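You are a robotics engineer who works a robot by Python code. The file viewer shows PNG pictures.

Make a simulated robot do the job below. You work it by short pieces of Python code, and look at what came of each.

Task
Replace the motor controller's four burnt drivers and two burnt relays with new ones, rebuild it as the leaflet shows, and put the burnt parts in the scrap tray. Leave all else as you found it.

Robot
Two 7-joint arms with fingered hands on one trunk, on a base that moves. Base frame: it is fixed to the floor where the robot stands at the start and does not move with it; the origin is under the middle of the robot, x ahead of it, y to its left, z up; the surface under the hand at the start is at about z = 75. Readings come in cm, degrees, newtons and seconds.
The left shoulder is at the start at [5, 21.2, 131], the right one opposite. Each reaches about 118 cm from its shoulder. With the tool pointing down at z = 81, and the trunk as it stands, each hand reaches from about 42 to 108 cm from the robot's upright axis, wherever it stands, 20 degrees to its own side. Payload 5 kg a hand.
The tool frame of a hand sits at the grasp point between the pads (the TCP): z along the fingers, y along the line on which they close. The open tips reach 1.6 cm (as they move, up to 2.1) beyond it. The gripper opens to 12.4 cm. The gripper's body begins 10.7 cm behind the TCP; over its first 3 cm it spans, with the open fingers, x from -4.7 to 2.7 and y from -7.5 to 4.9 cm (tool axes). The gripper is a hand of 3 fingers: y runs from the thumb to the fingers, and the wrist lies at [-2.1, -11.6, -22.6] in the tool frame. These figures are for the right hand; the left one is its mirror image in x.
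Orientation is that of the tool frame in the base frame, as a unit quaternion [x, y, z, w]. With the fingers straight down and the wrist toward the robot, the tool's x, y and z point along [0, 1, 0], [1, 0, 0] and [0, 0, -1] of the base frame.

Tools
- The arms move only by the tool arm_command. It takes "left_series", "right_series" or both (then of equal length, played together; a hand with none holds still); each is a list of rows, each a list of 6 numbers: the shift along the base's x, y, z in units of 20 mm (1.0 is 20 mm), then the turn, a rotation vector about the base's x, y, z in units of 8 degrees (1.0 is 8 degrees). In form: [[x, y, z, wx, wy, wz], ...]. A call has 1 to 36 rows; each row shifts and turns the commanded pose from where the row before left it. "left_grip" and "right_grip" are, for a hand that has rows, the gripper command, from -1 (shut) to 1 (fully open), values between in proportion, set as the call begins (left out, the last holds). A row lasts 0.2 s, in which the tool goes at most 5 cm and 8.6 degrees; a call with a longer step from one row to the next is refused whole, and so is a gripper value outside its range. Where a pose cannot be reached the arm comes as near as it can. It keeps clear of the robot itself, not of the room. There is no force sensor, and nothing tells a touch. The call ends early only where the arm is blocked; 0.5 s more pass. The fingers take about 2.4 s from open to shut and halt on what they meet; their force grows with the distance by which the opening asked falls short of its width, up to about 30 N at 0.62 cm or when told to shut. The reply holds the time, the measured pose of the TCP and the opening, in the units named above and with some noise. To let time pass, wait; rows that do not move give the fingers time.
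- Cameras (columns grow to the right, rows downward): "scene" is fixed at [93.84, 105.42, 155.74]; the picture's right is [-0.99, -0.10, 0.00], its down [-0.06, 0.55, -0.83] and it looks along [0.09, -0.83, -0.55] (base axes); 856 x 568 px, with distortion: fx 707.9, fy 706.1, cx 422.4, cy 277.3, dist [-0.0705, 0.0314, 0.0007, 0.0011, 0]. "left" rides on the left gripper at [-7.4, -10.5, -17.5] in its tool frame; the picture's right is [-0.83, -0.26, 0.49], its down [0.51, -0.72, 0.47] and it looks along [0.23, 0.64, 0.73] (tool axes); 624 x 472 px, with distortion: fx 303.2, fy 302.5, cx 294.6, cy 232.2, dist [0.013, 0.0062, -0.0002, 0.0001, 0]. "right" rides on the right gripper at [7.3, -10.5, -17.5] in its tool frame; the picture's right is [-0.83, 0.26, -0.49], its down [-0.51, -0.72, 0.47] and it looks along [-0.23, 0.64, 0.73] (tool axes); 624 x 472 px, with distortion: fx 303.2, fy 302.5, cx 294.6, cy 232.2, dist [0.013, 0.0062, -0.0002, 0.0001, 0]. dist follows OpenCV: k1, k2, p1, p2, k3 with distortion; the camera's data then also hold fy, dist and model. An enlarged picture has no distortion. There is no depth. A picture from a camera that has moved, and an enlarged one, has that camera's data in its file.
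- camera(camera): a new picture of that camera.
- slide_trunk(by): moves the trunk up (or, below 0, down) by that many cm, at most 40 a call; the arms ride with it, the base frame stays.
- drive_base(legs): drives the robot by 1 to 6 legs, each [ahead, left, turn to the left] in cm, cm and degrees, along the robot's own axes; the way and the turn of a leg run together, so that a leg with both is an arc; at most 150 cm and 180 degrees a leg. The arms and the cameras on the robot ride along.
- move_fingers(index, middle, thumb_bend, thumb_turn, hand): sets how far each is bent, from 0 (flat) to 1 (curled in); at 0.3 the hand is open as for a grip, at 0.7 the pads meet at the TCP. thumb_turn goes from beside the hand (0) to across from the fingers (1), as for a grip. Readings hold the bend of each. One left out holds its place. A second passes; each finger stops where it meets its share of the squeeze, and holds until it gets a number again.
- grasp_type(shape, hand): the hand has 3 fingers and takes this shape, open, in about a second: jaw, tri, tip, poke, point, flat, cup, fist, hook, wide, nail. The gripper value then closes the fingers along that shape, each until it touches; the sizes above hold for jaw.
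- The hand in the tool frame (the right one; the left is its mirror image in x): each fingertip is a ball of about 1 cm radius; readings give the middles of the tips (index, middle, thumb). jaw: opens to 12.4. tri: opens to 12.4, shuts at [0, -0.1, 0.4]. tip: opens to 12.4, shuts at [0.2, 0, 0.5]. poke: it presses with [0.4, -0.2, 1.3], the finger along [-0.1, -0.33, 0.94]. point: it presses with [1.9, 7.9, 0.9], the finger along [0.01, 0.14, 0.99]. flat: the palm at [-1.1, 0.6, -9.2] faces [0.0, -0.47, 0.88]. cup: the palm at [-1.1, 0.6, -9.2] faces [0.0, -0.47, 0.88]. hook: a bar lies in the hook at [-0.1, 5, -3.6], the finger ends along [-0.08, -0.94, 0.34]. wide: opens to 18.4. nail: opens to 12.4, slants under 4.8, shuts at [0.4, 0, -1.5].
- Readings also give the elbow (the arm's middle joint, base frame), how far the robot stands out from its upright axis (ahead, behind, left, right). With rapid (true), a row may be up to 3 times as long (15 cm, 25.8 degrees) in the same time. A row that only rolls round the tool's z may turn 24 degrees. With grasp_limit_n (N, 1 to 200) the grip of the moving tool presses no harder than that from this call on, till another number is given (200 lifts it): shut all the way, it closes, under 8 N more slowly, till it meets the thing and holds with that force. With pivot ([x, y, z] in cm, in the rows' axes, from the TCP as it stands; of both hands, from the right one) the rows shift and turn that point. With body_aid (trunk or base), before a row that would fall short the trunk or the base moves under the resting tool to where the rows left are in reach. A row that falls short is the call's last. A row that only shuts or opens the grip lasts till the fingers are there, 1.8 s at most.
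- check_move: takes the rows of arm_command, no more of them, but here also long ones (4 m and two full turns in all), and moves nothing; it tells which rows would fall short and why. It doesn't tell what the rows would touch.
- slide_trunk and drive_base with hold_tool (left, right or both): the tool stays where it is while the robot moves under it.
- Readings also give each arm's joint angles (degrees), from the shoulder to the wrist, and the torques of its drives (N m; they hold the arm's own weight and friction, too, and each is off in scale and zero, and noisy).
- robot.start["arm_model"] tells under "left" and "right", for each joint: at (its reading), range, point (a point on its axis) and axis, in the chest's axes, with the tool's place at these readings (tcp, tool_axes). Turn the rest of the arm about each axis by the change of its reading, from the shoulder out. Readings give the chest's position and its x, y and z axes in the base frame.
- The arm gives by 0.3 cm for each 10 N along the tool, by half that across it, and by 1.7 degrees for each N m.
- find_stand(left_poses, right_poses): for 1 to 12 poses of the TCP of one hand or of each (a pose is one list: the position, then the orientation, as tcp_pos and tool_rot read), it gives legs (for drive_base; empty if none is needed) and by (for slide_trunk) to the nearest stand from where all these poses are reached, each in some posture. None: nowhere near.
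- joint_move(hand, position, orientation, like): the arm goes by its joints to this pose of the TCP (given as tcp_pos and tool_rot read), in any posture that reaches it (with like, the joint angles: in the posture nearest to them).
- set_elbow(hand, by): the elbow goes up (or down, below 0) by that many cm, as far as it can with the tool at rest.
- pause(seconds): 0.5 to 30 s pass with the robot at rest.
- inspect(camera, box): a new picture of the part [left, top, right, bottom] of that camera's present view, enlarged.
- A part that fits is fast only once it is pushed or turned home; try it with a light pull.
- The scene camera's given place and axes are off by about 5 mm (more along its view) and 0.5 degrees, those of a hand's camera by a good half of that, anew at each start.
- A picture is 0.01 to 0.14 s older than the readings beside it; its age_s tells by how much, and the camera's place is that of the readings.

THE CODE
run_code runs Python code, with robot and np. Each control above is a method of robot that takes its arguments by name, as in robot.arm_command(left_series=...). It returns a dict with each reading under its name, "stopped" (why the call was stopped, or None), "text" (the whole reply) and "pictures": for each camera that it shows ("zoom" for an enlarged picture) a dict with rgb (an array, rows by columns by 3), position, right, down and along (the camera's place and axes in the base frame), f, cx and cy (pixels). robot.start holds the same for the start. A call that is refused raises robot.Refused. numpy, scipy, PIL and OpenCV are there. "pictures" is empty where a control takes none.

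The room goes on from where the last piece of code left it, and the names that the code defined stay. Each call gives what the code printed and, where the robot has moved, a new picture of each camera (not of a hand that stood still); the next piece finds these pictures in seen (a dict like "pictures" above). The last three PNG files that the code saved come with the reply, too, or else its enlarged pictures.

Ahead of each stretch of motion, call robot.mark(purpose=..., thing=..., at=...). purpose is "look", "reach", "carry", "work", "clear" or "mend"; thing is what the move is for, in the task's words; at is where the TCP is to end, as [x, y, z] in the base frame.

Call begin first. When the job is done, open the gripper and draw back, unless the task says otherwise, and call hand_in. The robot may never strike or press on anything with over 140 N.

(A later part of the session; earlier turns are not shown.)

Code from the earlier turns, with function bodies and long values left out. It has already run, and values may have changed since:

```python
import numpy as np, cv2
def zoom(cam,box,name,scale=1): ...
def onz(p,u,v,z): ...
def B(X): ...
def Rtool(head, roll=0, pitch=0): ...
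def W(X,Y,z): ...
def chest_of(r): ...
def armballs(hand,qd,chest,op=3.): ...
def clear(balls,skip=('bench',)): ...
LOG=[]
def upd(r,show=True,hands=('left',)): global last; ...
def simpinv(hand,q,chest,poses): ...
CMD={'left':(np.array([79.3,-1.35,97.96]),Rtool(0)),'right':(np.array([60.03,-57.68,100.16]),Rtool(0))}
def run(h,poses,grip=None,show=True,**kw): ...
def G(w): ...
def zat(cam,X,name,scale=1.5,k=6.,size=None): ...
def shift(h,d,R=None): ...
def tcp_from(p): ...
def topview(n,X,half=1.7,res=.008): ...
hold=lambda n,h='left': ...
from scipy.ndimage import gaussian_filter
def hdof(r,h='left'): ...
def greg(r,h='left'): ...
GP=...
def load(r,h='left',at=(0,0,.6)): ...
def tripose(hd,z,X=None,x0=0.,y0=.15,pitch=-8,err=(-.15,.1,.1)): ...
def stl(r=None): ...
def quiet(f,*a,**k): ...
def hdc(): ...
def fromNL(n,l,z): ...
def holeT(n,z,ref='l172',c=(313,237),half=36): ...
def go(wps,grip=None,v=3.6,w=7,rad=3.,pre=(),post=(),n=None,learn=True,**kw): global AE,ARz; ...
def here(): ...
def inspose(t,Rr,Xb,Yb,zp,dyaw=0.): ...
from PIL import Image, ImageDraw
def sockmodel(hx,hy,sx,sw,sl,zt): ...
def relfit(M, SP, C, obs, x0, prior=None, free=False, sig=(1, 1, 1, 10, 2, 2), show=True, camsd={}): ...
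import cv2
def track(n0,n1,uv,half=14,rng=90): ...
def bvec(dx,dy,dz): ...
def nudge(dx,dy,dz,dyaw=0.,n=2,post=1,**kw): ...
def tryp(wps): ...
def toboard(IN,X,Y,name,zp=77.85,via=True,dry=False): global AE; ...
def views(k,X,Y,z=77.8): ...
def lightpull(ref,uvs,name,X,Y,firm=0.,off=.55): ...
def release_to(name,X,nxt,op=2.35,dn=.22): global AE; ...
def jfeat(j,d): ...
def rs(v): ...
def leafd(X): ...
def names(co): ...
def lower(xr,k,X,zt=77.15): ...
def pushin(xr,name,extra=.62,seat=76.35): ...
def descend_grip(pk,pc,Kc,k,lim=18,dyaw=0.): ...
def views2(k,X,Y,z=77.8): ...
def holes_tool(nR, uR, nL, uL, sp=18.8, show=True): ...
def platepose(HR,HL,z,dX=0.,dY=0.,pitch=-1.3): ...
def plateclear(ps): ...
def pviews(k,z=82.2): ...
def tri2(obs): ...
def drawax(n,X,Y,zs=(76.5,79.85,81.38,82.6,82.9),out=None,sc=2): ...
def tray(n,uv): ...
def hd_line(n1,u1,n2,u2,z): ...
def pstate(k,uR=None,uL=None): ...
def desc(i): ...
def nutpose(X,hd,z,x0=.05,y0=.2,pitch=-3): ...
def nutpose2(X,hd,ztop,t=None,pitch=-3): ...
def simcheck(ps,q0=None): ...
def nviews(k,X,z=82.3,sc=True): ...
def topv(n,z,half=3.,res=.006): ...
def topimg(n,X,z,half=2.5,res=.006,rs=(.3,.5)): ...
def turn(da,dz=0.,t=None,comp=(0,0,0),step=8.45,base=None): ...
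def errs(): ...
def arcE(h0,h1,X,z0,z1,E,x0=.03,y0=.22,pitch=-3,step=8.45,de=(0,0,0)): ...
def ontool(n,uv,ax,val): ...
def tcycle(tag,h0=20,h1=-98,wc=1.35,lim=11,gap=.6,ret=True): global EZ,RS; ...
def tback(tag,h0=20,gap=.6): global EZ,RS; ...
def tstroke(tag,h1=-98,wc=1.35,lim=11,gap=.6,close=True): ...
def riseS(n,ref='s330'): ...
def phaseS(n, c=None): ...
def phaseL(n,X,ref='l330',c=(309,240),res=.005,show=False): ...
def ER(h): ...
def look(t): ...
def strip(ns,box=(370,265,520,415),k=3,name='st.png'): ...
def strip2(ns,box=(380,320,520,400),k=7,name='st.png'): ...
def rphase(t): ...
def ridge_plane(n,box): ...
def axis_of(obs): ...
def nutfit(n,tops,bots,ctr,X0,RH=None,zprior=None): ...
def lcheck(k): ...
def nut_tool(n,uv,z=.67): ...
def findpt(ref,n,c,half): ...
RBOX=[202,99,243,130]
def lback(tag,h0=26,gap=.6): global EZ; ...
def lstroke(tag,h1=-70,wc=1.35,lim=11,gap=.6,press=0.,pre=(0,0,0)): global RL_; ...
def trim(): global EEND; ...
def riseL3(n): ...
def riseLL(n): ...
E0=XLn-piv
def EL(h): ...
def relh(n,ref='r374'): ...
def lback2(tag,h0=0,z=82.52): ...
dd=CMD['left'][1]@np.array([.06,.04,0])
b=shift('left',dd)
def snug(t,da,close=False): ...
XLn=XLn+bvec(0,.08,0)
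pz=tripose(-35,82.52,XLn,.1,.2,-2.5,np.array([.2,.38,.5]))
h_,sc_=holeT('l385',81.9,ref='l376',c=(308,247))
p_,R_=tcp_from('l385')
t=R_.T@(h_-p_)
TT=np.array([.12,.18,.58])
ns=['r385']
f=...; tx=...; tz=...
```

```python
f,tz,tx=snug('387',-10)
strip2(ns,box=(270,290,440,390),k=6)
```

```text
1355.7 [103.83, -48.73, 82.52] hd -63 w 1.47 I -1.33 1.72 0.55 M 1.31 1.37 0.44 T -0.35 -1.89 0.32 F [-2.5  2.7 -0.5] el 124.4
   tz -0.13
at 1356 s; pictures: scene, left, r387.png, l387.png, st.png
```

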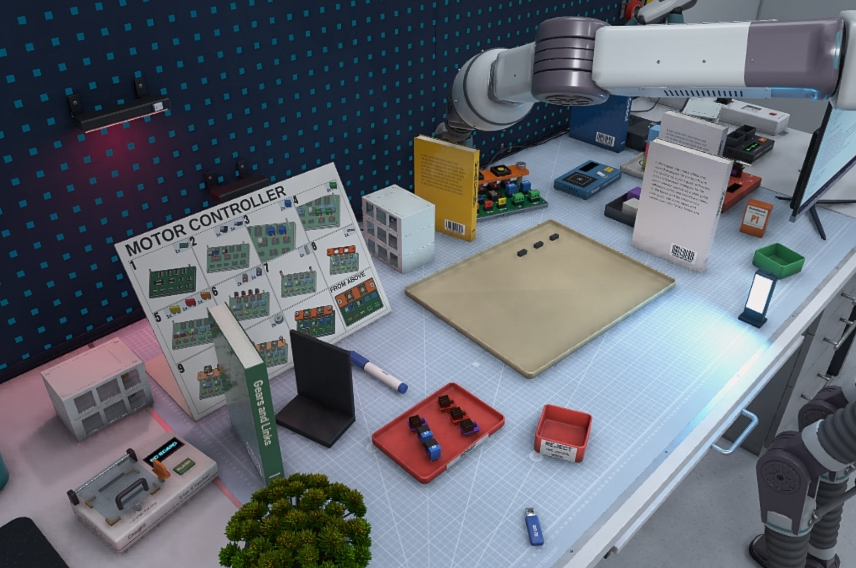

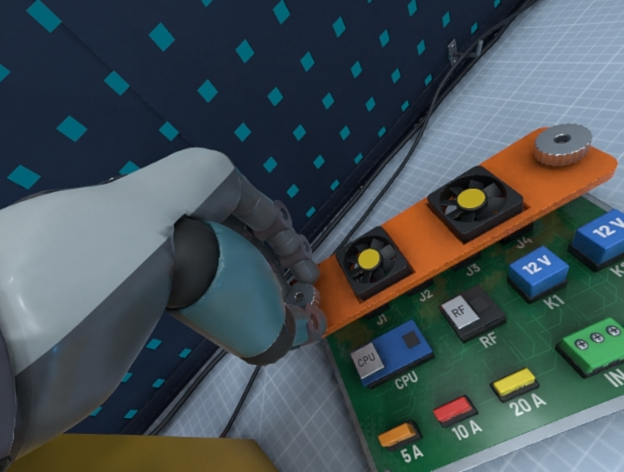

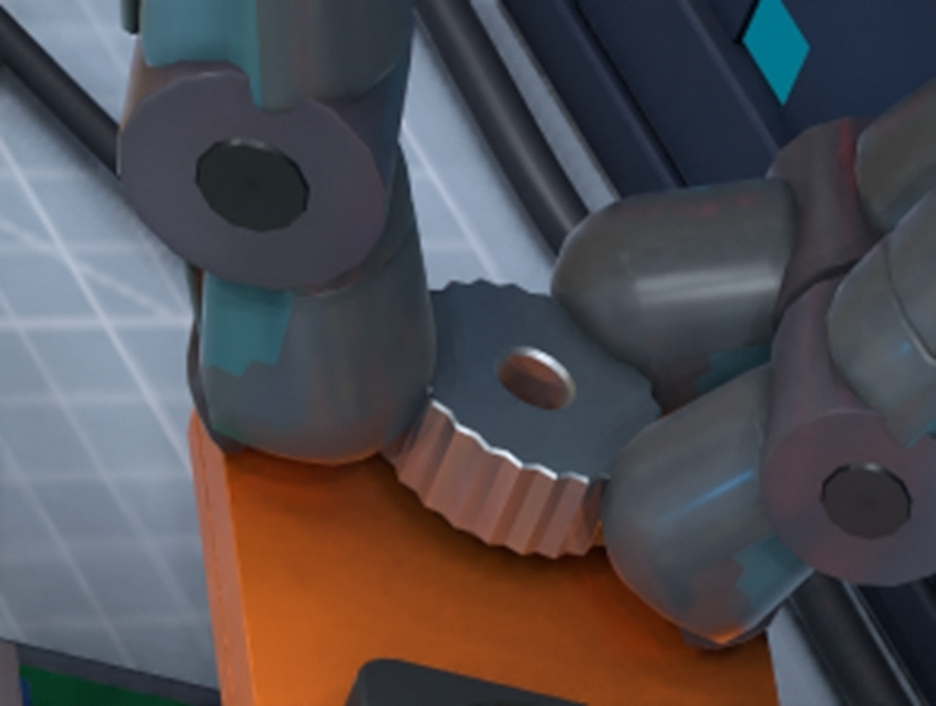

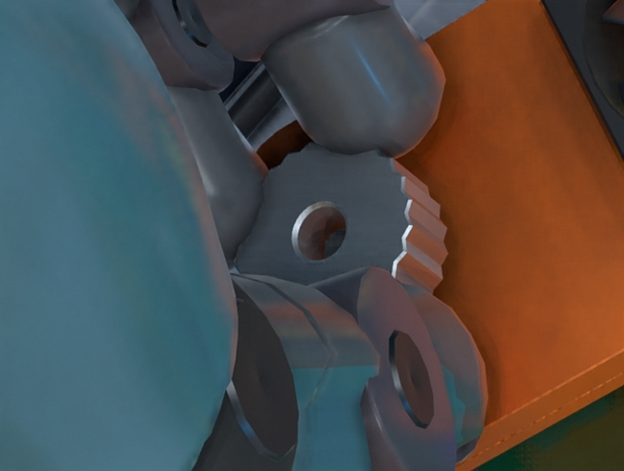

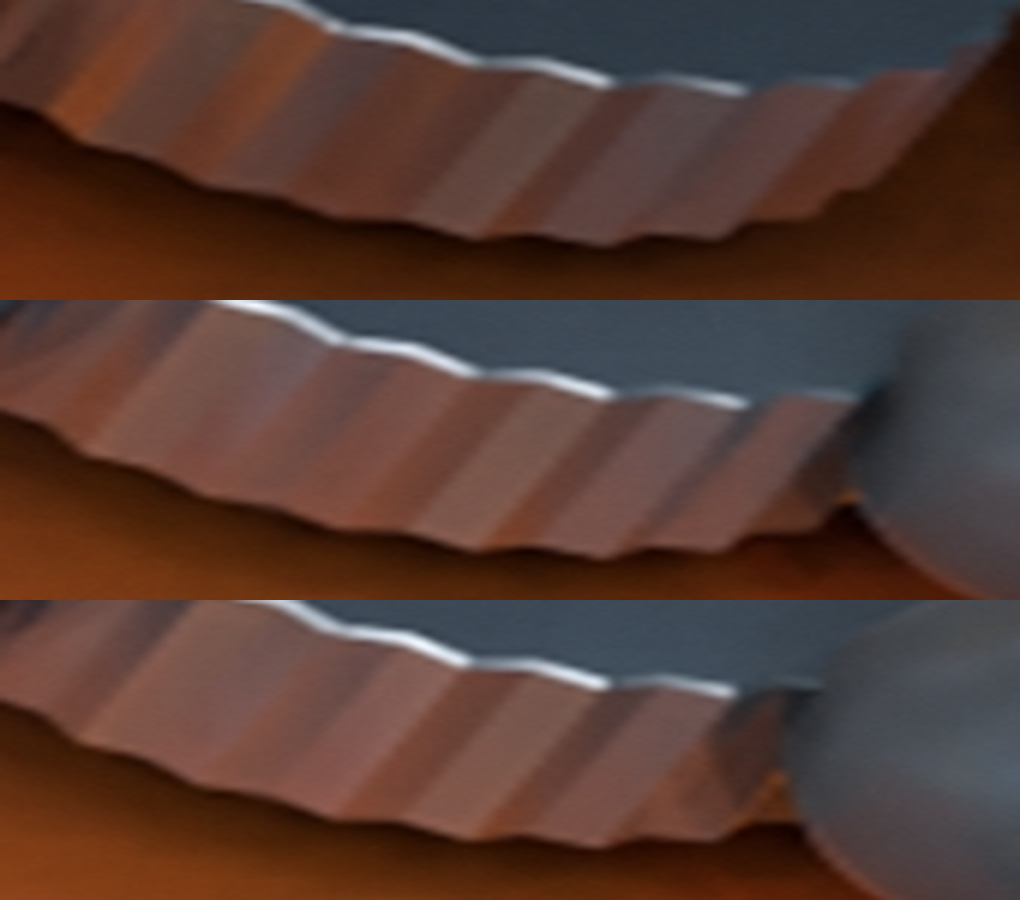

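```python
def toptex(n,uv,res=.012):
    X=onz(n,*uv,81.9); g=cv2.cvtColor(topview(n,X,1.3,res),cv2.COLOR_RGB2GRAY).astype(float); g=np.log(g+5)
    hp=gaussian_filter(g,1.)-gaussian_filter(g,5.); c=(g.shape[0]-1)/2; yy,xx=np.mgrid[:g.shape[0],:g.shape[1]]; rr=np.hypot(xx-c,yy-c)*res
    m=(rr>.56)&(rr<.98)&(cv2.dilate((np.abs(hp)>.025).astype(np.uint8),np.ones((11,11)))==0); return hp,m
def rotmatch(a,b,rng=np.arange(-70,20,1.)):
    (A,ma),(Bm,mb)=a,b; c=(A.shape[0]-1)/2; out=[]
    for an in rng:
        best=-1
        for dx in(-1,0,1):
            for dy in(-1,0,1):
                M=cv2.getRotationMatrix2D((c,c),an,1.); M[:,2]+=(dx,dy); Ar=cv2.warpAffine(A,M,A.shape[::-1]); mr=(cv2.warpAffine(ma.astype(np.uint8),M,A.shape[::-1])>0)&mb
                if mr.sum()>500: best=max(best,np.corrcoef(Ar[mr],Bm[mr])[0,1])
        out.append(best)
    out=np.array(out); i=np.argsort(-out)[:4]; return [(rng[j],round(out[j],2)) for j in i]
uvs={'l376':(308,247),'l378':(314,238),'l380':(319,232),'l382':(309,237),'l384':(318,235),'l385':(304,245),'l386':(321,242),'l387':(319,231)}
T={n:toptex(n,uv) for n,uv in uvs.items()}
ks=list(uvs)
for a,b in zip(ks[:-1],ks[1:]): print(a,b,rotmatch(T[a],T[b]))
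print(rotmatch(T['l385'],T['l387']))
S=Image.new('L',(4*320,2*320))
for i,n in enumerate(ks): S.paste(Image.fromarray(np.clip(128+T[n][0]*5000,0,255).astype(np.uint8)).resize((320,320)),(320*(i%4),320*(i//4)))
S.save('tex.png')
```

```text
l376 l378 [(np.float64(-17.0), np.float64(0.12)), (np.float64(-18.0), np.float64(0.12)), (np.float64(-16.0), np.float64(0.11)), (np.float64(-19.0), np.float64(0.11))]
l378 l380 [(np.float64(-25.0), np.float64(0.21)), (np.float64(-24.0), np.float64(0.2)), (np.float64(-23.0), np.float64(0.2)), (np.float64(-26.0), np.float64(0.2))]
l380 l382 [(np.float64(-12.0), np.float64(0.14)), (np.float64(-13.0), np.float64(0.14)), (np.float64(-70.0), np.float64(0.13)), (np.float64(-11.0), np.float64(0.13))]
l382 l384 [(np.float64(-54.0), np.float64(0.12)), (np.float64(-55.0), np.float64(0.11)), (np.float64(-53.0), np.float64(0.11)), (np.float64(-52.0), np.float64(0.1))]
l384 l385 [(np.float64(18.0), np.float64(0.08)), (np.float64(16.0), np.float64(0.08)), (np.float64(17.0), np.float64(0.08)), (np.float64(-49.0), np.float64(0.08))]
l385 l386 [(np.float64(-42.0), np.float64(0.1)), (np.float64(-43.0), np.float64(0.1)), (np.float64(-44.0), np.float64(0.1)), (np.float64(-46.0), np.float64(0.1))]
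l386 l387 [(np.float64(-19.0), np.float64(0.12)), (np.float64(-18.0), np.float64(0.11)), (np.float64(-13.0), np.float64(0.11)), (np.float64(-39.0), np.float64(0.11))]
[(np.float64(19.0), np.float64(0.1)), (np.float64(18.0), np.float64(0.1)), (np.float64(-37.0), np.float64(0.09)), (np.float64(-36.0), np.float64(0.09))]
at 1356 s; pictures: tex.png
```

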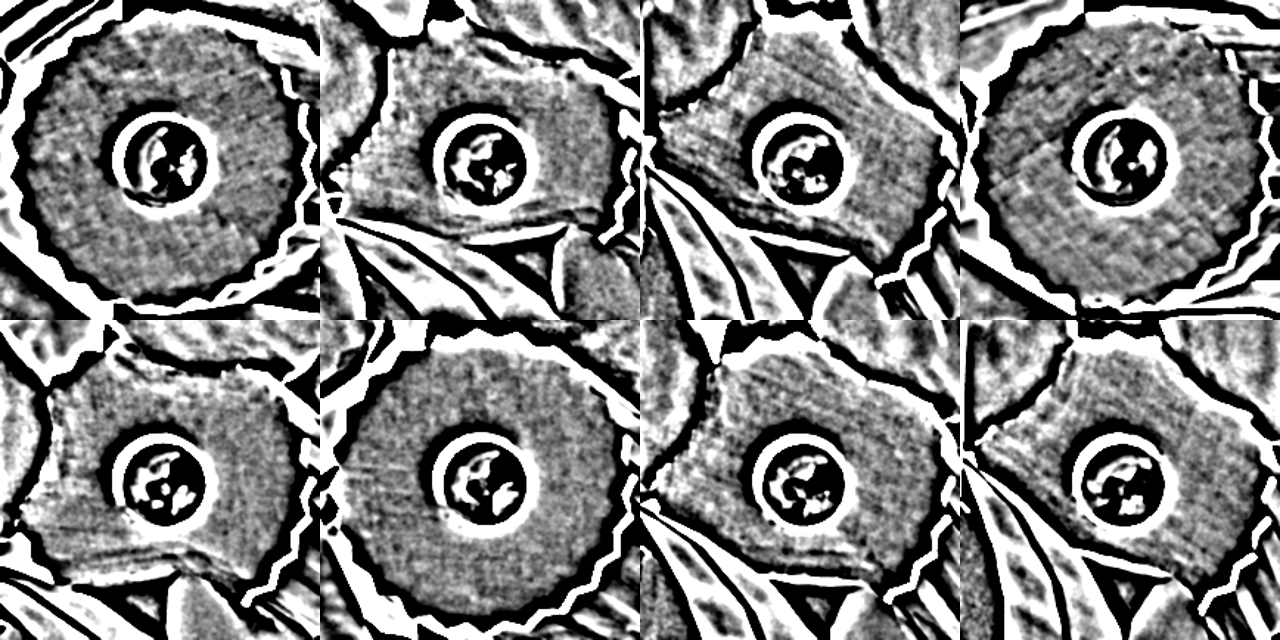

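```python
uvs.update({'l383':None})
recs=[r for r in LOG if r['t']>1337]
for r in recs: print(r['t'],'hd %.1f'%hdof(r),r['left_tcp_pos'][2],r['left_fingertips'])
def contact(n,t):
    r=[x for x in LOG if abs(x['t']-t)<.06][-1]; z=r['left_tcp_pos'][2]-81.9; c=nut_tool(n,uvs[n],.6); h=hdof(r)
    # tool x is 90 deg CCW of tool y seen from above
    return h,np.array([h+np.degrees(np.arctan2(ft[0]-c[0],ft[1]-c[1])) for ft in r['left_fingertips']]),c
prev=None
for n,t in(('l378',1341.1),('l380',1342.8),('l386',1354.8),('l387',1355.7)):
    h,ph,c=contact(n,t)
    if prev is not None:
        dph=(ph-prev[1]+180)%360-180; dh=h-prev[0]; print(n,'nut in tool',c,'dh %.1f'%dh,'dphi',np.round(dph,1),'no-slip nut turn',np.round(dph*(1+1/1.2)-dh/1.2,1))
    else: print(n,c)
    prev=(h,ph)
```

```text
1337.2 hd -9.9 82.53 [[-1.3, 2.36, 0.57], [1.22, 2.41, 0.38], [0.02, -2.52, 0.31]]
1338.1 hd -10.2 82.43 [[-1.18, 2.13, 0.44], [1.21, 2.21, 0.43], [0.02, -2.15, 0.35]]
1340.2 hd -24.7 82.31 [[-1.34, 1.71, 0.52], [1.29, 1.56, 0.44], [-0.32, -1.7, 0.31]]
1341.1 hd -36.8 82.3 [[-1.34, 1.71, 0.52], [1.24, 1.66, 0.38], [-0.22, -1.62, 0.36]]
1341.9 hd -47.7 82.3 [[-1.34, 1.71, 0.52], [1.3, 1.58, 0.43], [-0.22, -1.62, 0.36]]
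1342.8 hd -58.5 82.44 [[-1.3, 1.61, 0.36], [1.3, 1.58, 0.43], [0.03, -1.73, 0.33]]
1343.8 hd -67.7 82.48 [[-1.3, 1.58, 0.56], [1.19, 1.63, 0.41], [0.03, -1.73, 0.33]]
1346.2 hd 0.2 82.57 [[-1.15, 2.43, 0.53], [1.24, 2.45, 0.5], [-0.07, -2.5, 0.23]]
1347.0 hd 0.2 82.44 [[-1.17, 2.11, 0.44], [1.19, 2.02, 0.36], [0.0, -2.16, 0.22]]
1349.1 hd -23.5 82.26 [[-1.22, 1.77, 0.57], [1.37, 1.36, 0.37], [-0.44, -1.67, 0.29]]
1350.0 hd -35.2 82.63 [[-1.16, 1.76, 0.6], [1.27, 1.42, 0.32], [0.43, -1.71, 0.13]]
1351.7 hd -34.8 82.44 [[-1.21, 2.33, 0.48], [1.21, 2.5, 0.5], [0.04, -2.67, 0.33]]
1354.8 hd -52.6 82.51 [[-1.25, 1.82, 0.47], [1.43, 1.3, 0.3], [-0.3, -1.99, 0.43]]
1355.7 hd -62.8 82.52 [[-1.33, 1.72, 0.55], [1.31, 1.37, 0.44], [-0.35, -1.89, 0.32]]
l378 [0.05 0.33 0.6 ]
l380 nut in tool [0.13 0.38 0.6 ] dh -21.8 dphi [-25.9 -19.3 -26.9] no-slip nut turn [-29.3 -17.3 -31.2]
l386 nut in tool [-0.13  0.31  0.6 ] dh 6.0 dphi [18.7 19.3  7.5] no-slip nut turn [29.3 30.4  8.8]
l387 nut in tool [-0.06  0.16  0.6 ] dh -10.3 dphi [-12.8 -19.3  -6.4] no-slip nut turn [-15.  -26.9  -3.3]
at 1356 s; pictures: none, as the robot has not moved
```

```python
ns=['r387']
r=quiet(run,'left',turn(-5,0,t=np.array([0.,.18,.6]))+[turn(-5,0,t=np.array([0.,.18,.6]))[-1]],show=False); stl(); print('tz %.2f'%load(r)[1]); zoom('right',RBOX,'r388',1.5); zat('left',XLn,'l388',1.,6); ns.append('r388')
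relh('r387'); relh('r388')
strip2(ns,box=(270,290,440,390),k=6)
```

```text
1356.6 [103.88, -48.71, 82.52] hd -68 w 1.39 I -1.33 1.72 0.55 M 1.29 1.36 0.34 T -0.35 -1.89 0.32 F [-3.2  1.9  0.2] el 123.5
tz -0.07
r387 nut [1.  2.1] rel plate 0.779 rel fan -0.012 rel cpu -0.017
r388 nut [2.1 1.9] rel plate 0.248 rel fan -0.013 rel cpu -0.015
at 1357 s; pictures: scene, left, r388.png, l388.png, st.png
```

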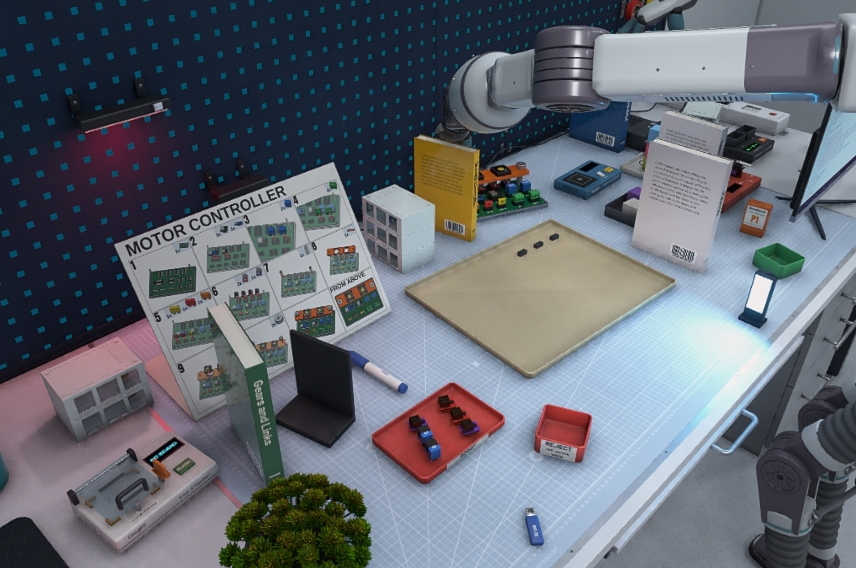

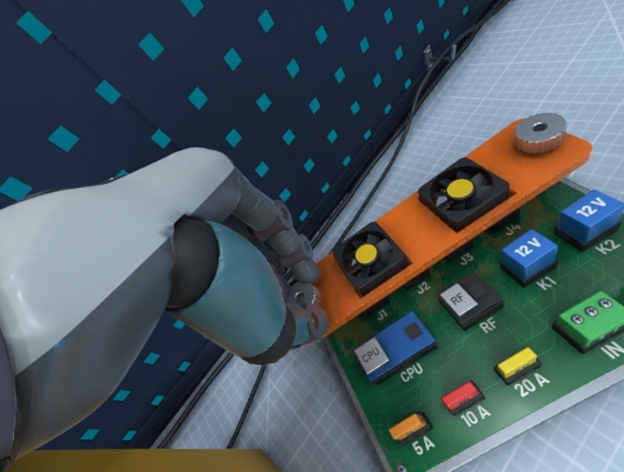

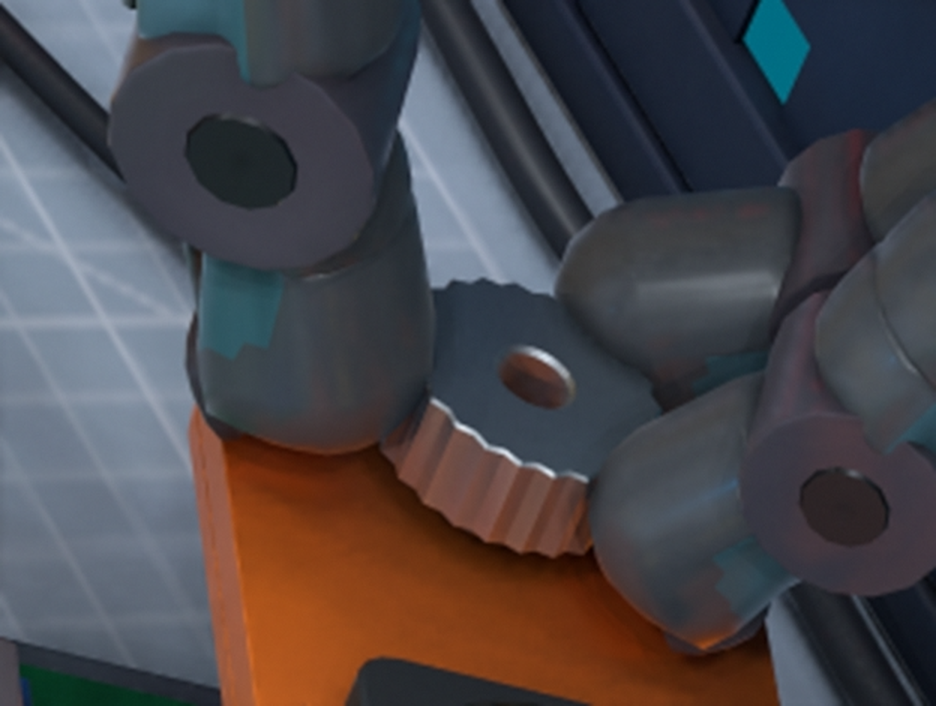

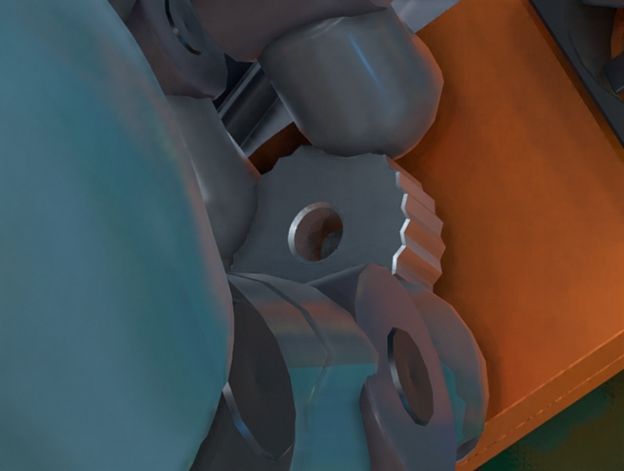

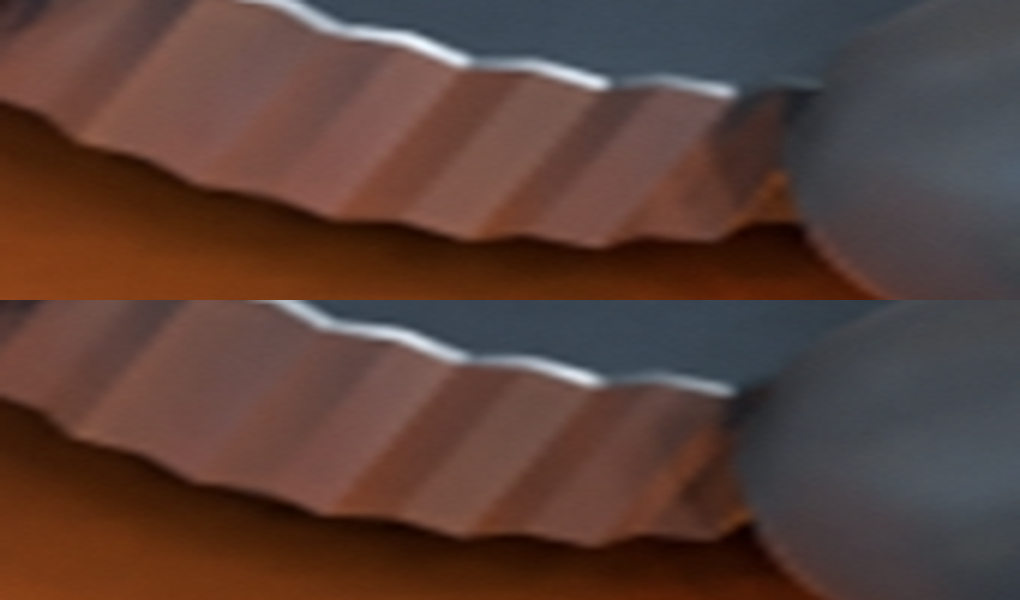

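```python
for r in LOG:
    if 1187<r['t']<1202 or r['t']>1334:
        f,tz=load(r); dt=np.array(r['left_joint torques'])-greg(r,'left')@GP
        print(r['t'],'hd %.0f'%hdof(r),'w',r['left_grip_width'],'Tx',r['left_fingertips'][2][0],'F',np.round(f,1),'tz %.2f'%tz,np.round(dt[4:],2))
```

```text
1187.6 hd 20 w 2.78 Tx -0.02 F [ 0.1  0.9 -0.7] tz -0.07 [-0.46 -0.2  -0.02]
1188.5 hd 20 w 2.33 Tx 0.0 F [ 0.2  2.6 -1.3] tz -0.06 [-0.84 -0.41  0.03]
1190.6 hd 7 w 1.59 Tx -0.21 F [-2.9  3.   0.1] tz -0.01 [-0.98  0.39  0.18]
1191.4 hd -5 w 1.6 Tx -0.21 F [-2.7  4.2 -2. ] tz -0.15 [-1.34  0.32  0.04]
1192.2 hd -18 w 1.62 Tx -0.31 F [-3.   1.3  0.5] tz -0.18 [-0.4   0.8   0.02]
1193.1 hd -29 w 1.52 Tx 0.4 F [-6.3  1.5  0.2] tz -0.14 [-0.34  1.54  0.16]
1195.0 hd -29 w 2.58 Tx 0.56 F [-1.  -0.2  0.8] tz -0.01 [ 0.05  0.13 -0.02]
1195.7 hd -29 w 3.06 Tx 0.13 F [0.2 0.6 0.4] tz -0.01 [-0.17 -0.07 -0.02]
1197.6 hd -45 w 1.48 Tx -0.41 F [-1.2  2.  -0.5] tz -0.15 [-0.29  0.58 -0.  ]
1198.6 hd -57 w 1.52 Tx -0.2 F [-4.5  4.7  1.1] tz -0.34 [0.05 1.68 0.04]
1201.5 hd -58 w 3.85 Tx -0.03 F [ 0.1 -0.6 -0.6] tz -0.05 [ 0.06 -0.03 -0.05]
1334.9 hd -70 w 2.88 Tx 0.01 F [0.1 1.  0.8] tz -0.01 [ 0.02  0.08 -0.  ]
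1337.2 hd -10 w 2.88 Tx 0.02 F [ 0.4 -0.  -0.1] tz 0.06 [-0.03 -0.21  0.  ]
1338.1 hd -10 w 2.48 Tx 0.02 F [ 0.6 -0.2  2.3] tz -0.05 [ 0.2  -0.16 -0.12]
1340.2 hd -25 w 1.55 Tx -0.32 F [-0.3  1.6  2.7] tz -0.15 [-0.12  0.02 -0.14]
1341.1 hd -37 w 1.59 Tx -0.22 F [0.6 1.7 2.9] tz -0.11 [-0.21 -0.13 -0.12]
1341.9 hd -48 w 1.64 Tx -0.22 F [1.  0.8 1.8] tz 0.03 [-0.31 -0.54 -0.12]
1342.8 hd -59 w 1.59 Tx 0.03 F [2.2 1.9 0.7] tz 0.02 [-0.36  0.01 -0.06]
1343.8 hd -68 w 1.6 Tx 0.03 F [ 1.6  3.1 -1. ] tz 0.08 [-0.58  0.75  0.03]
1346.2 hd 0 w 2.93 Tx -0.07 F [ 0.5  0.4 -0.9] tz -0.05 [-0.31 -0.21 -0.07]
1347.0 hd 0 w 2.5 Tx 0.0 F [ 1.   0.2 -0.4] tz -0.02 [-0.13 -0.28 -0.06]
1349.1 hd -24 w 1.55 Tx -0.44 F [-1.9  1.8  0.8] tz -0.16 [-0.18  0.55 -0.03]
1350.0 hd -35 w 1.55 Tx 0.43 F [-0.8  1.  -0.8] tz -0.14 [-0.27  0.34 -0.06]
1351.7 hd -35 w 3.04 Tx 0.04 F [ 0.  -0.  -0.6] tz -0.02 [-0.08  0.01 -0.01]
1354.8 hd -53 w 1.33 Tx -0.3 F [-6.4  0.1 -2.2] tz -0.24 [0.65 1.49 0.15]
1355.7 hd -63 w 1.47 Tx -0.35 F [-2.5  2.7 -0.5] tz -0.13 [0.33 0.89 0.08]
1356.6 hd -68 w 1.39 Tx -0.35 F [-3.2  1.9  0.2] tz -0.07 [0.47 0.47 0.13]
at 1357 s; pictures: none, as the robot has not moved
```

```python
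XLn=np.array([103.98,-48.75,81.9]); E0[:2]=[.2,.36]; EZ=.47
robot.mark(purpose='work',thing='left thumb nut',at=list(np.round(nutpose(XLn,-60,82.45)[0],1)))
r=quiet(run,'left',[shift('left',[0,0,.08])]+arcE(hdc(),-22,XLn,82.62,82.46,EL,x0=.06,y0=.2,pitch=-2),grip=G(2.8),show=False); stl()
zat('left',XLn,'l389',1.,6); h_,sc_=holeT('l389',81.9,ref='l376',c=(308,247)); p_,R_=tcp_from('l389'); t=R_.T@(h_-p_); print(h_,t,sc_,errs(),p_); zoom('right',RBOX,'r389',1.5)
```

```text
1359.5 [103.78, -48.81, 82.48] hd -22 w 2.81 I -1.16 2.43 0.52 M 1.2 2.35 0.52 T -0.01 -2.44 0.39 F [ 0.5 -0.4  0.2] el 125.89
[103.88  -48.824  81.9  ] [0.028 0.151 0.667] 0.9440818428993225 [0.23 0.27 0.49] [103.707 -48.787  82.561]
at 1359 s; pictures: scene, left, l389.png, r389.png
```

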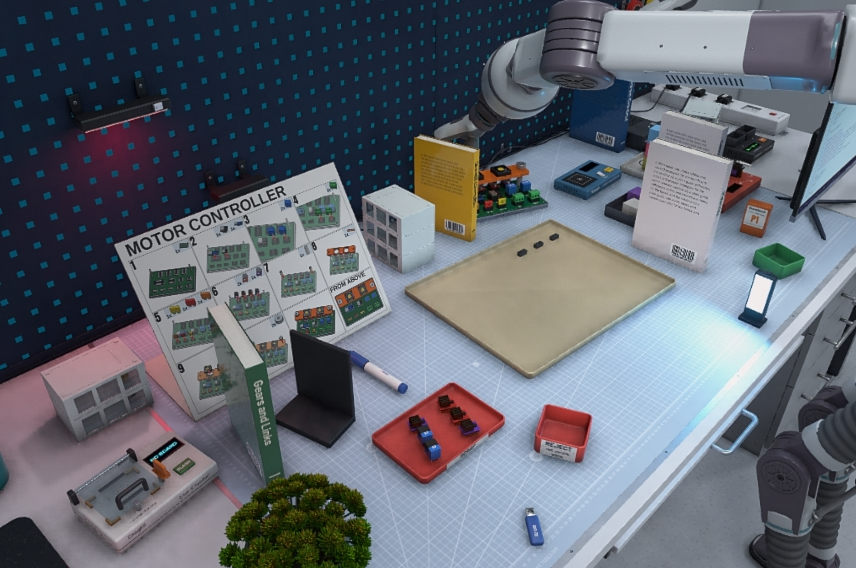

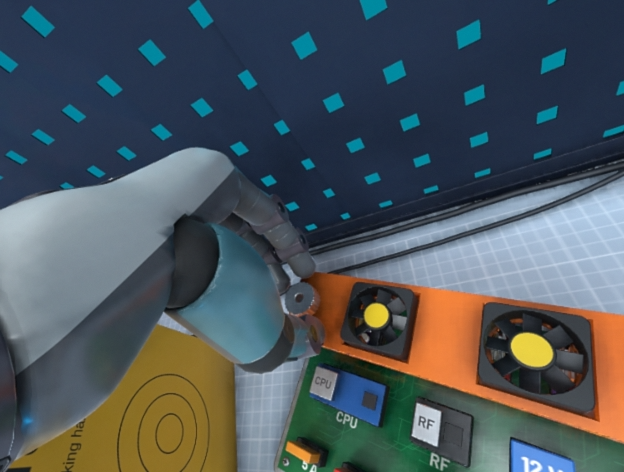

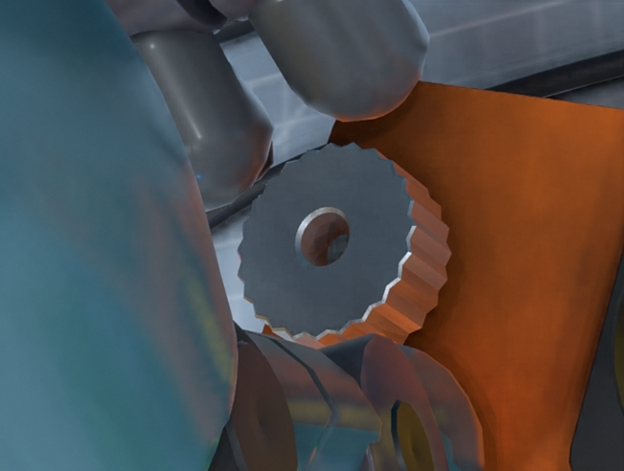

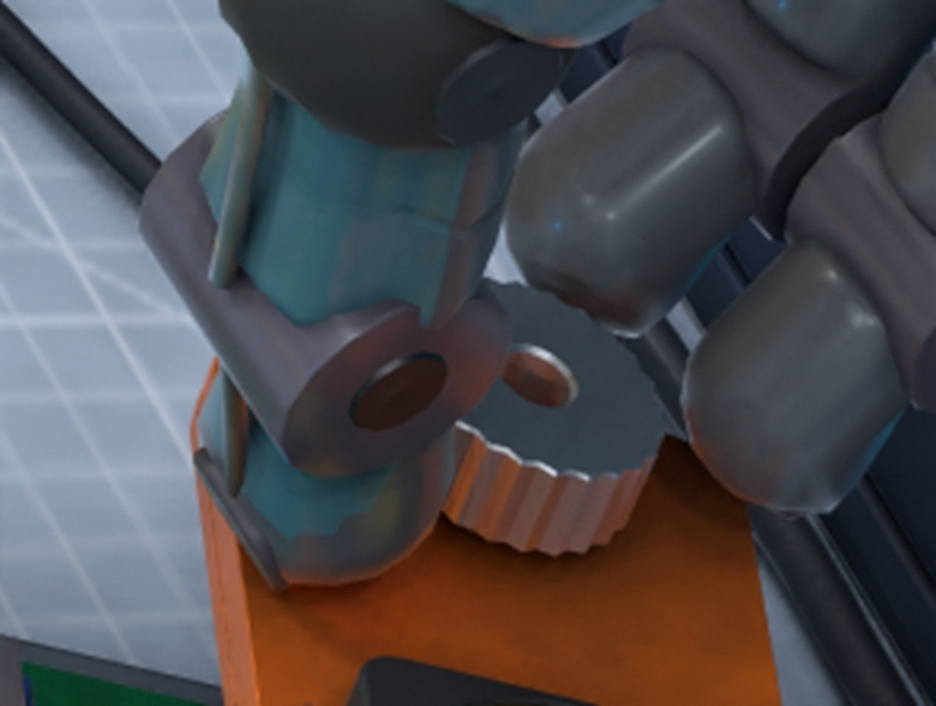

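```python
R_=CMD['left'][1]; dd=R_@np.array([-.1,-.04,0]); dd[2]=-.07; b=shift('left',dd); TT=np.array([.08,.17,.55]); ns=['r389']
r=quiet(run,'left',[b,b,b]+turn(-12,0,t=TT,base=b,comp=R_@np.array([-.05,0,0])),grip=G(.7),grasp_limit_n=28,show=False); stl(); f,tz=load(r); print('   tz %.2f'%tz); zoom('right',RBOX,'r390',1.5); ns.append('r390')
for t in ('391','392','393'):
    if np.hypot(*f[:2])>6.5 or last['left_fingertips'][2][0]>.15: break
    f,tz,tx=snug(t,-7)
strip2(ns,box=(270,290,440,390),k=5)
```

```text
1360.8 [103.57, -48.64, 82.48] hd -34 w 1.42 I -1.31 1.59 0.55 M 1.22 1.61 0.36 T -0.38 -1.71 0.31 F [-2.9  3.   2.3] el 125.66
   tz -0.16
1361.5 [103.59, -48.62, 82.47] hd -40 w 1.41 I -1.19 1.74 0.4 M 1.22 1.61 0.36 T -0.38 -1.71 0.31 F [-2.6  3.6  2.2] el 126.13
   tz -0.26
1362.2 [103.61, -48.59, 82.47] hd -47 w 1.42 I -1.13 1.68 0.56 M 1.29 1.6 0.38 T -0.38 -1.71 0.31 F [-2.3  1.7  1.1] el 126.08
   tz -0.22
1362.8 [103.65, -48.61, 82.4] hd -54 w 1.41 I -1.13 1.68 0.56 M 1.32 1.48 0.35 T 0.2 -1.7 0.3 F [-3.4  2.2  1.2] el 125.83
   tz -0.19
at 1363 s; pictures: scene, left, r393.png, l393.png, st.png
```

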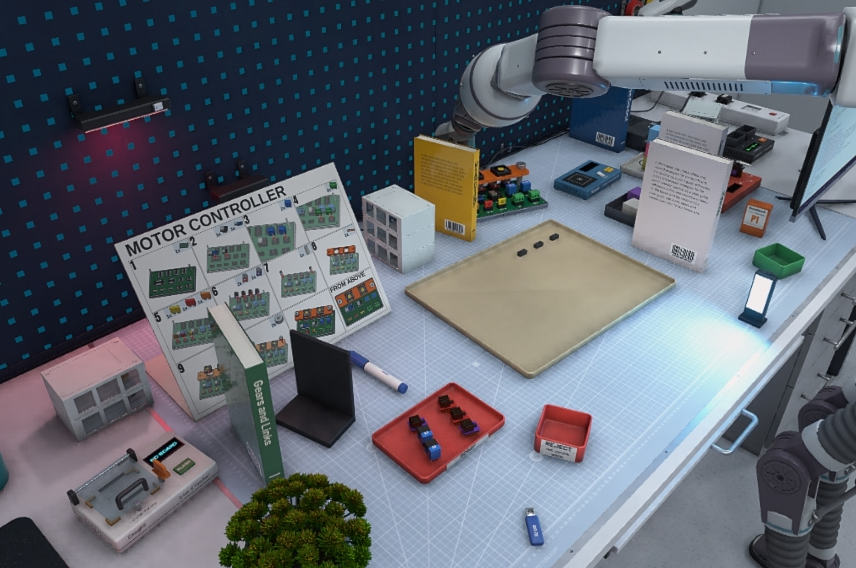

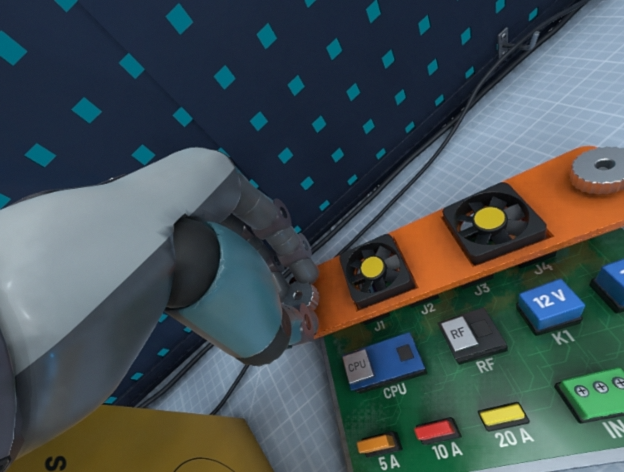

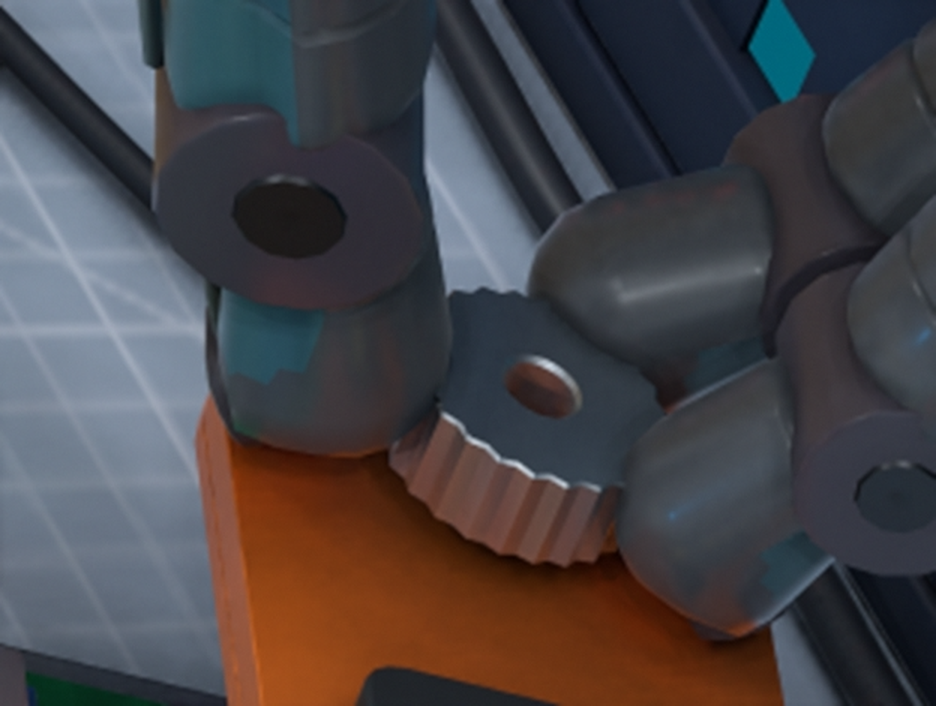

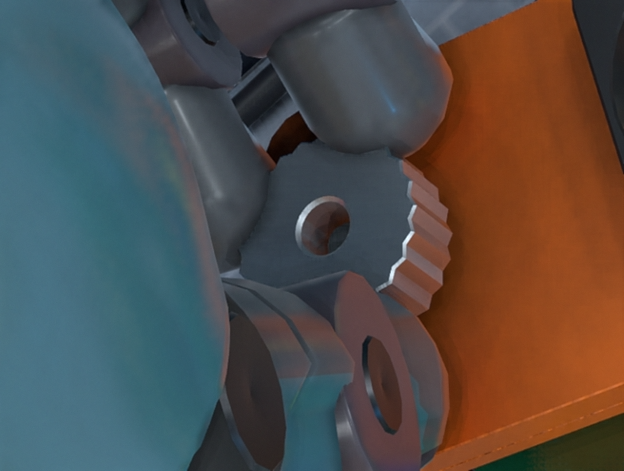

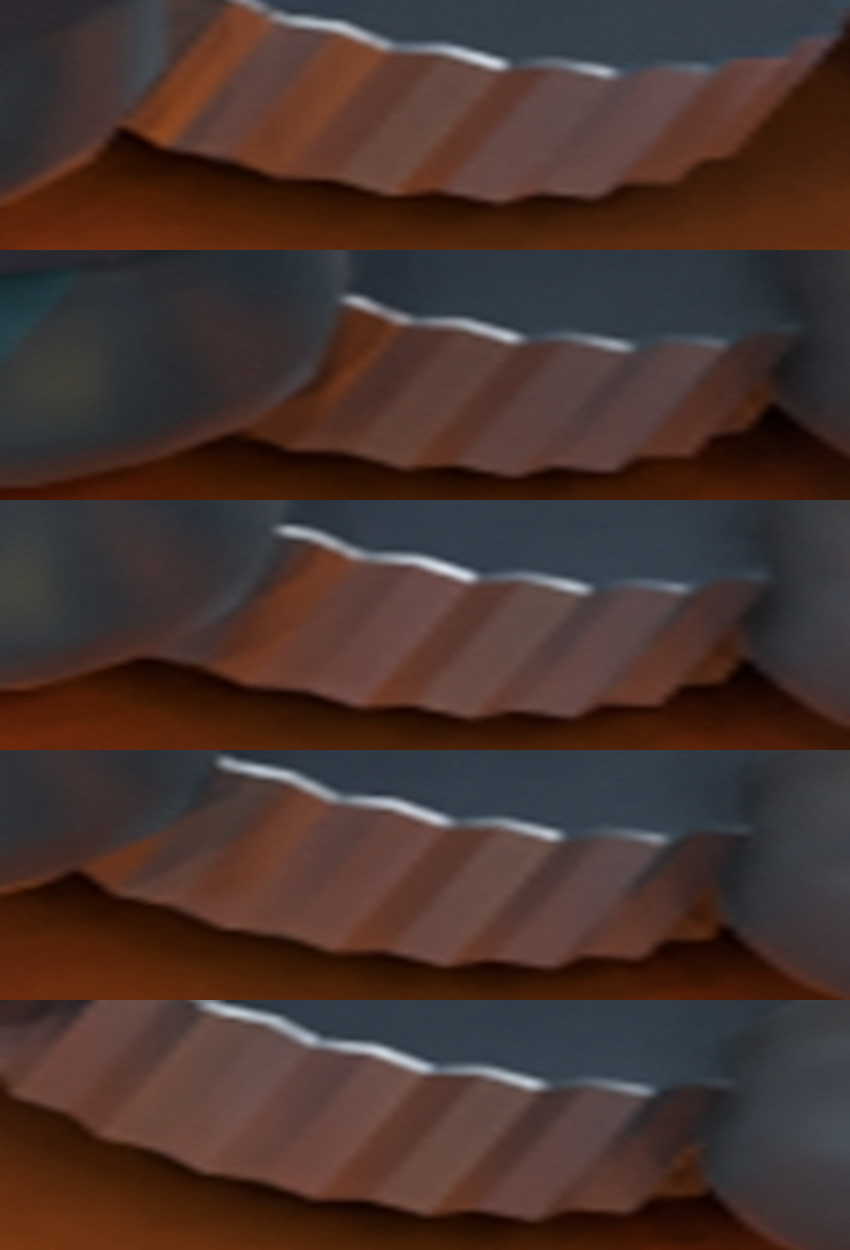

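```python
AE=np.array([.15,.3,.45]); p0,R0=here()
robot.mark(purpose='clear',thing='left thumb nut',at=list(np.round(p0+[0,0,6],1)))
r=quiet(run,'left',hold(3)+[shift('left',[0,0,d]) for d in(.5,1.6,3.4,6)],grip=G(3.8),grasp_limit_n=30,show=False); stl()
zoom('right',RBOX,'r394',1.5); zat('right',W(0,8,80),'r394b',2.,4)
wps=[(fromNL(98,27,91),Rtool(-52,0,-2)),(fromNL(80,33,95),Rtool(-48,0,0))]
go(wps,dry=True)
```

```text
1365.7 [103.53, -48.72, 88.28] hd -54 w 3.83 I -1.28 2.79 0.48 M 1.29 2.87 0.39 T -0.07 -2.97 0.42 F [-0.1 -0.5 -1.3] el 129.63
rows 11 clear (np.float64(3.5), 'wall') row 0 q [ 122.   56. -124.  122.   43.  -53.   81.]
at 1366 s; pictures: scene, left, r394.png, r394b.png
```

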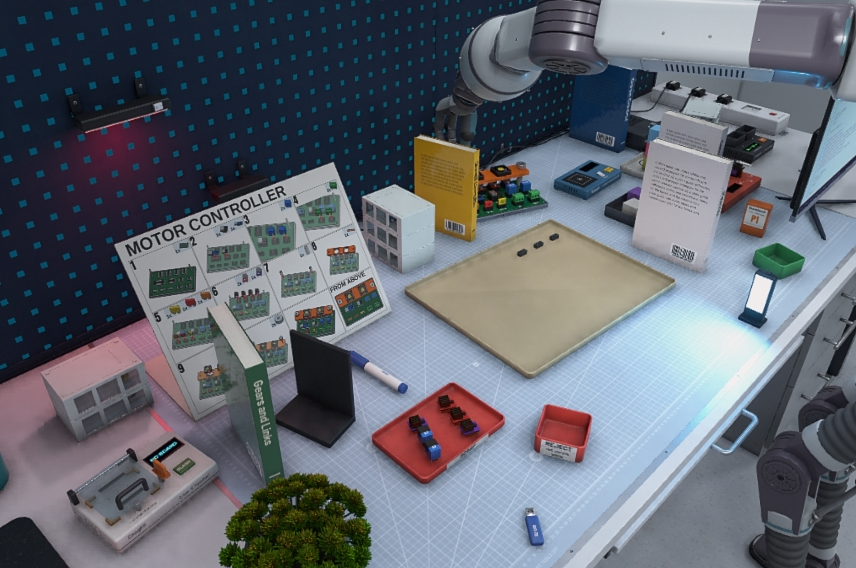

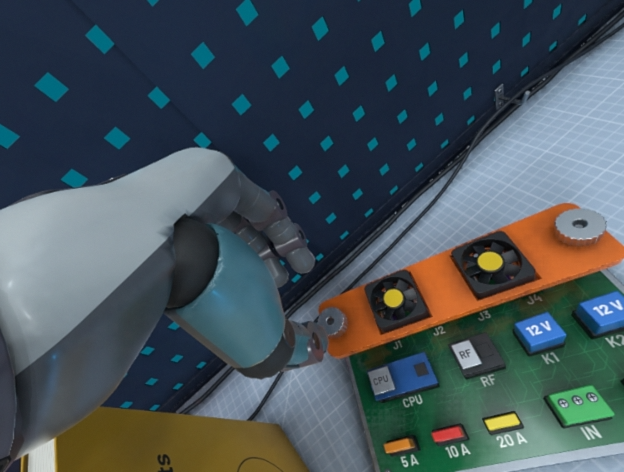

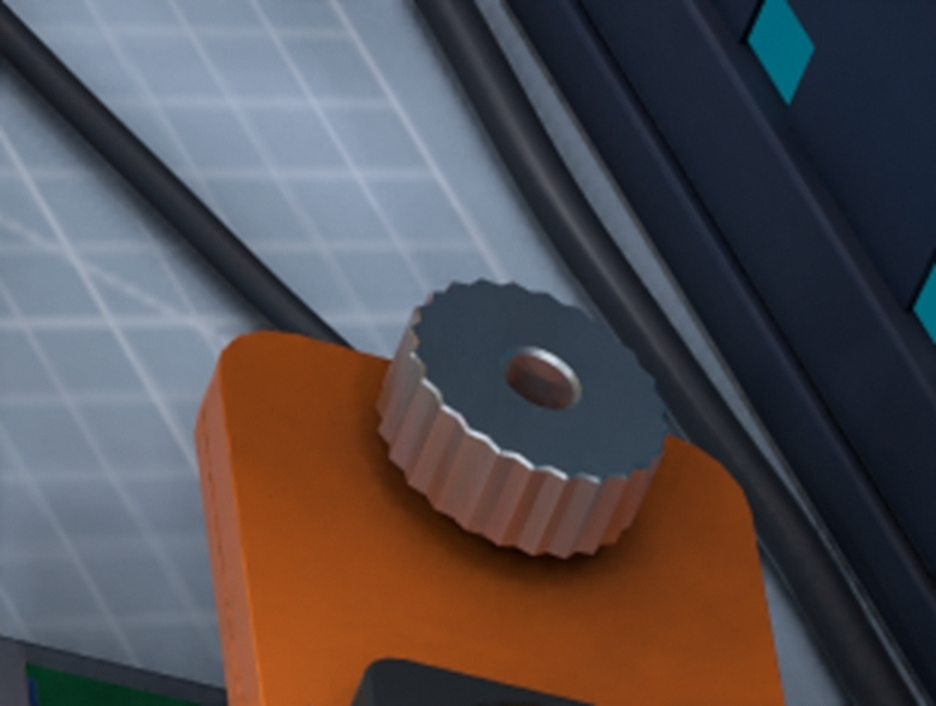

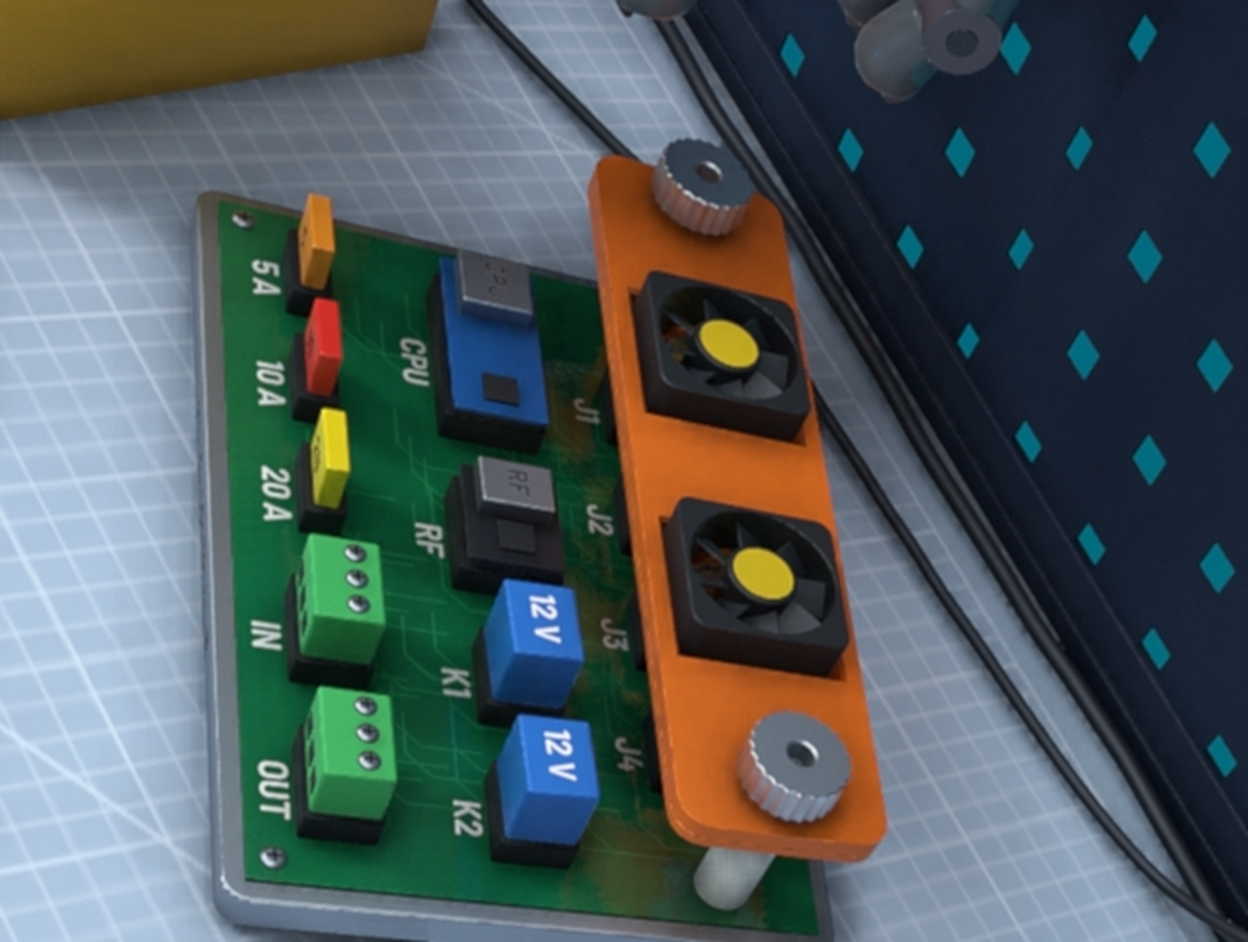

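```python
ps=go(wps,dry=True); c=chest_of(last); qs=simpinv('left',np.array(last['left_joint angles']),c,ps)
cl=[clear(armballs('left',q_,c,min(7.3,3+.55*i)))[0] for i,q_ in enumerate(qs)]; print(cl)
assert min(x[0] for x in cl)>2
robot.mark(purpose='clear',thing='motor controller',at=list(np.round(wps[-1][0],1)))
go(wps,grip=1,post=1,grasp_limit_n=200)
zat('left',W(0,6,79),'l395',2.,4); zat('scene',W(2,6,79),'s395',1.5,7)
```

```text
rows 11 clear (np.float64(3.5), 'wall') row 0 q [ 122.   56. -124.  122.   43.  -53.   81.]
[(np.float64(3.5), 'wall'), (np.float64(5.9), 'wall'), (np.float64(7.1), 'ybook0'), (np.float64(8.0), 'ybook0'), (np.float64(8.6), 'ybook0'), (np.float64(8.3), 'ybook0'), (np.float64(7.5), 'ybook0'), (np.float64(6.8), 'ybook0'), (np.float64(7.2), 'ybook0'), (np.float64(8.4), 'ybook0'), (np.float64(9.2), 'ybook0')]
rows 12 clear (np.float64(3.5), 'wall') row 0 q [ 122.   56. -124.  122.   43.  -53.   81.]
   err [0.09 0.28 0.42] [ 0.04 -0.11  0.03]
1368.4 [82.34, -26.47, 94.97] hd -48 w 11.57 I -1.26 7.08 0.46 M 1.22 7.24 0.44 T 0.07 -7.29 0.22 F [-0.8  1.6  3.7] el 134.68
at 1369 s; pictures: scene, left, l395.png, s395.png
```

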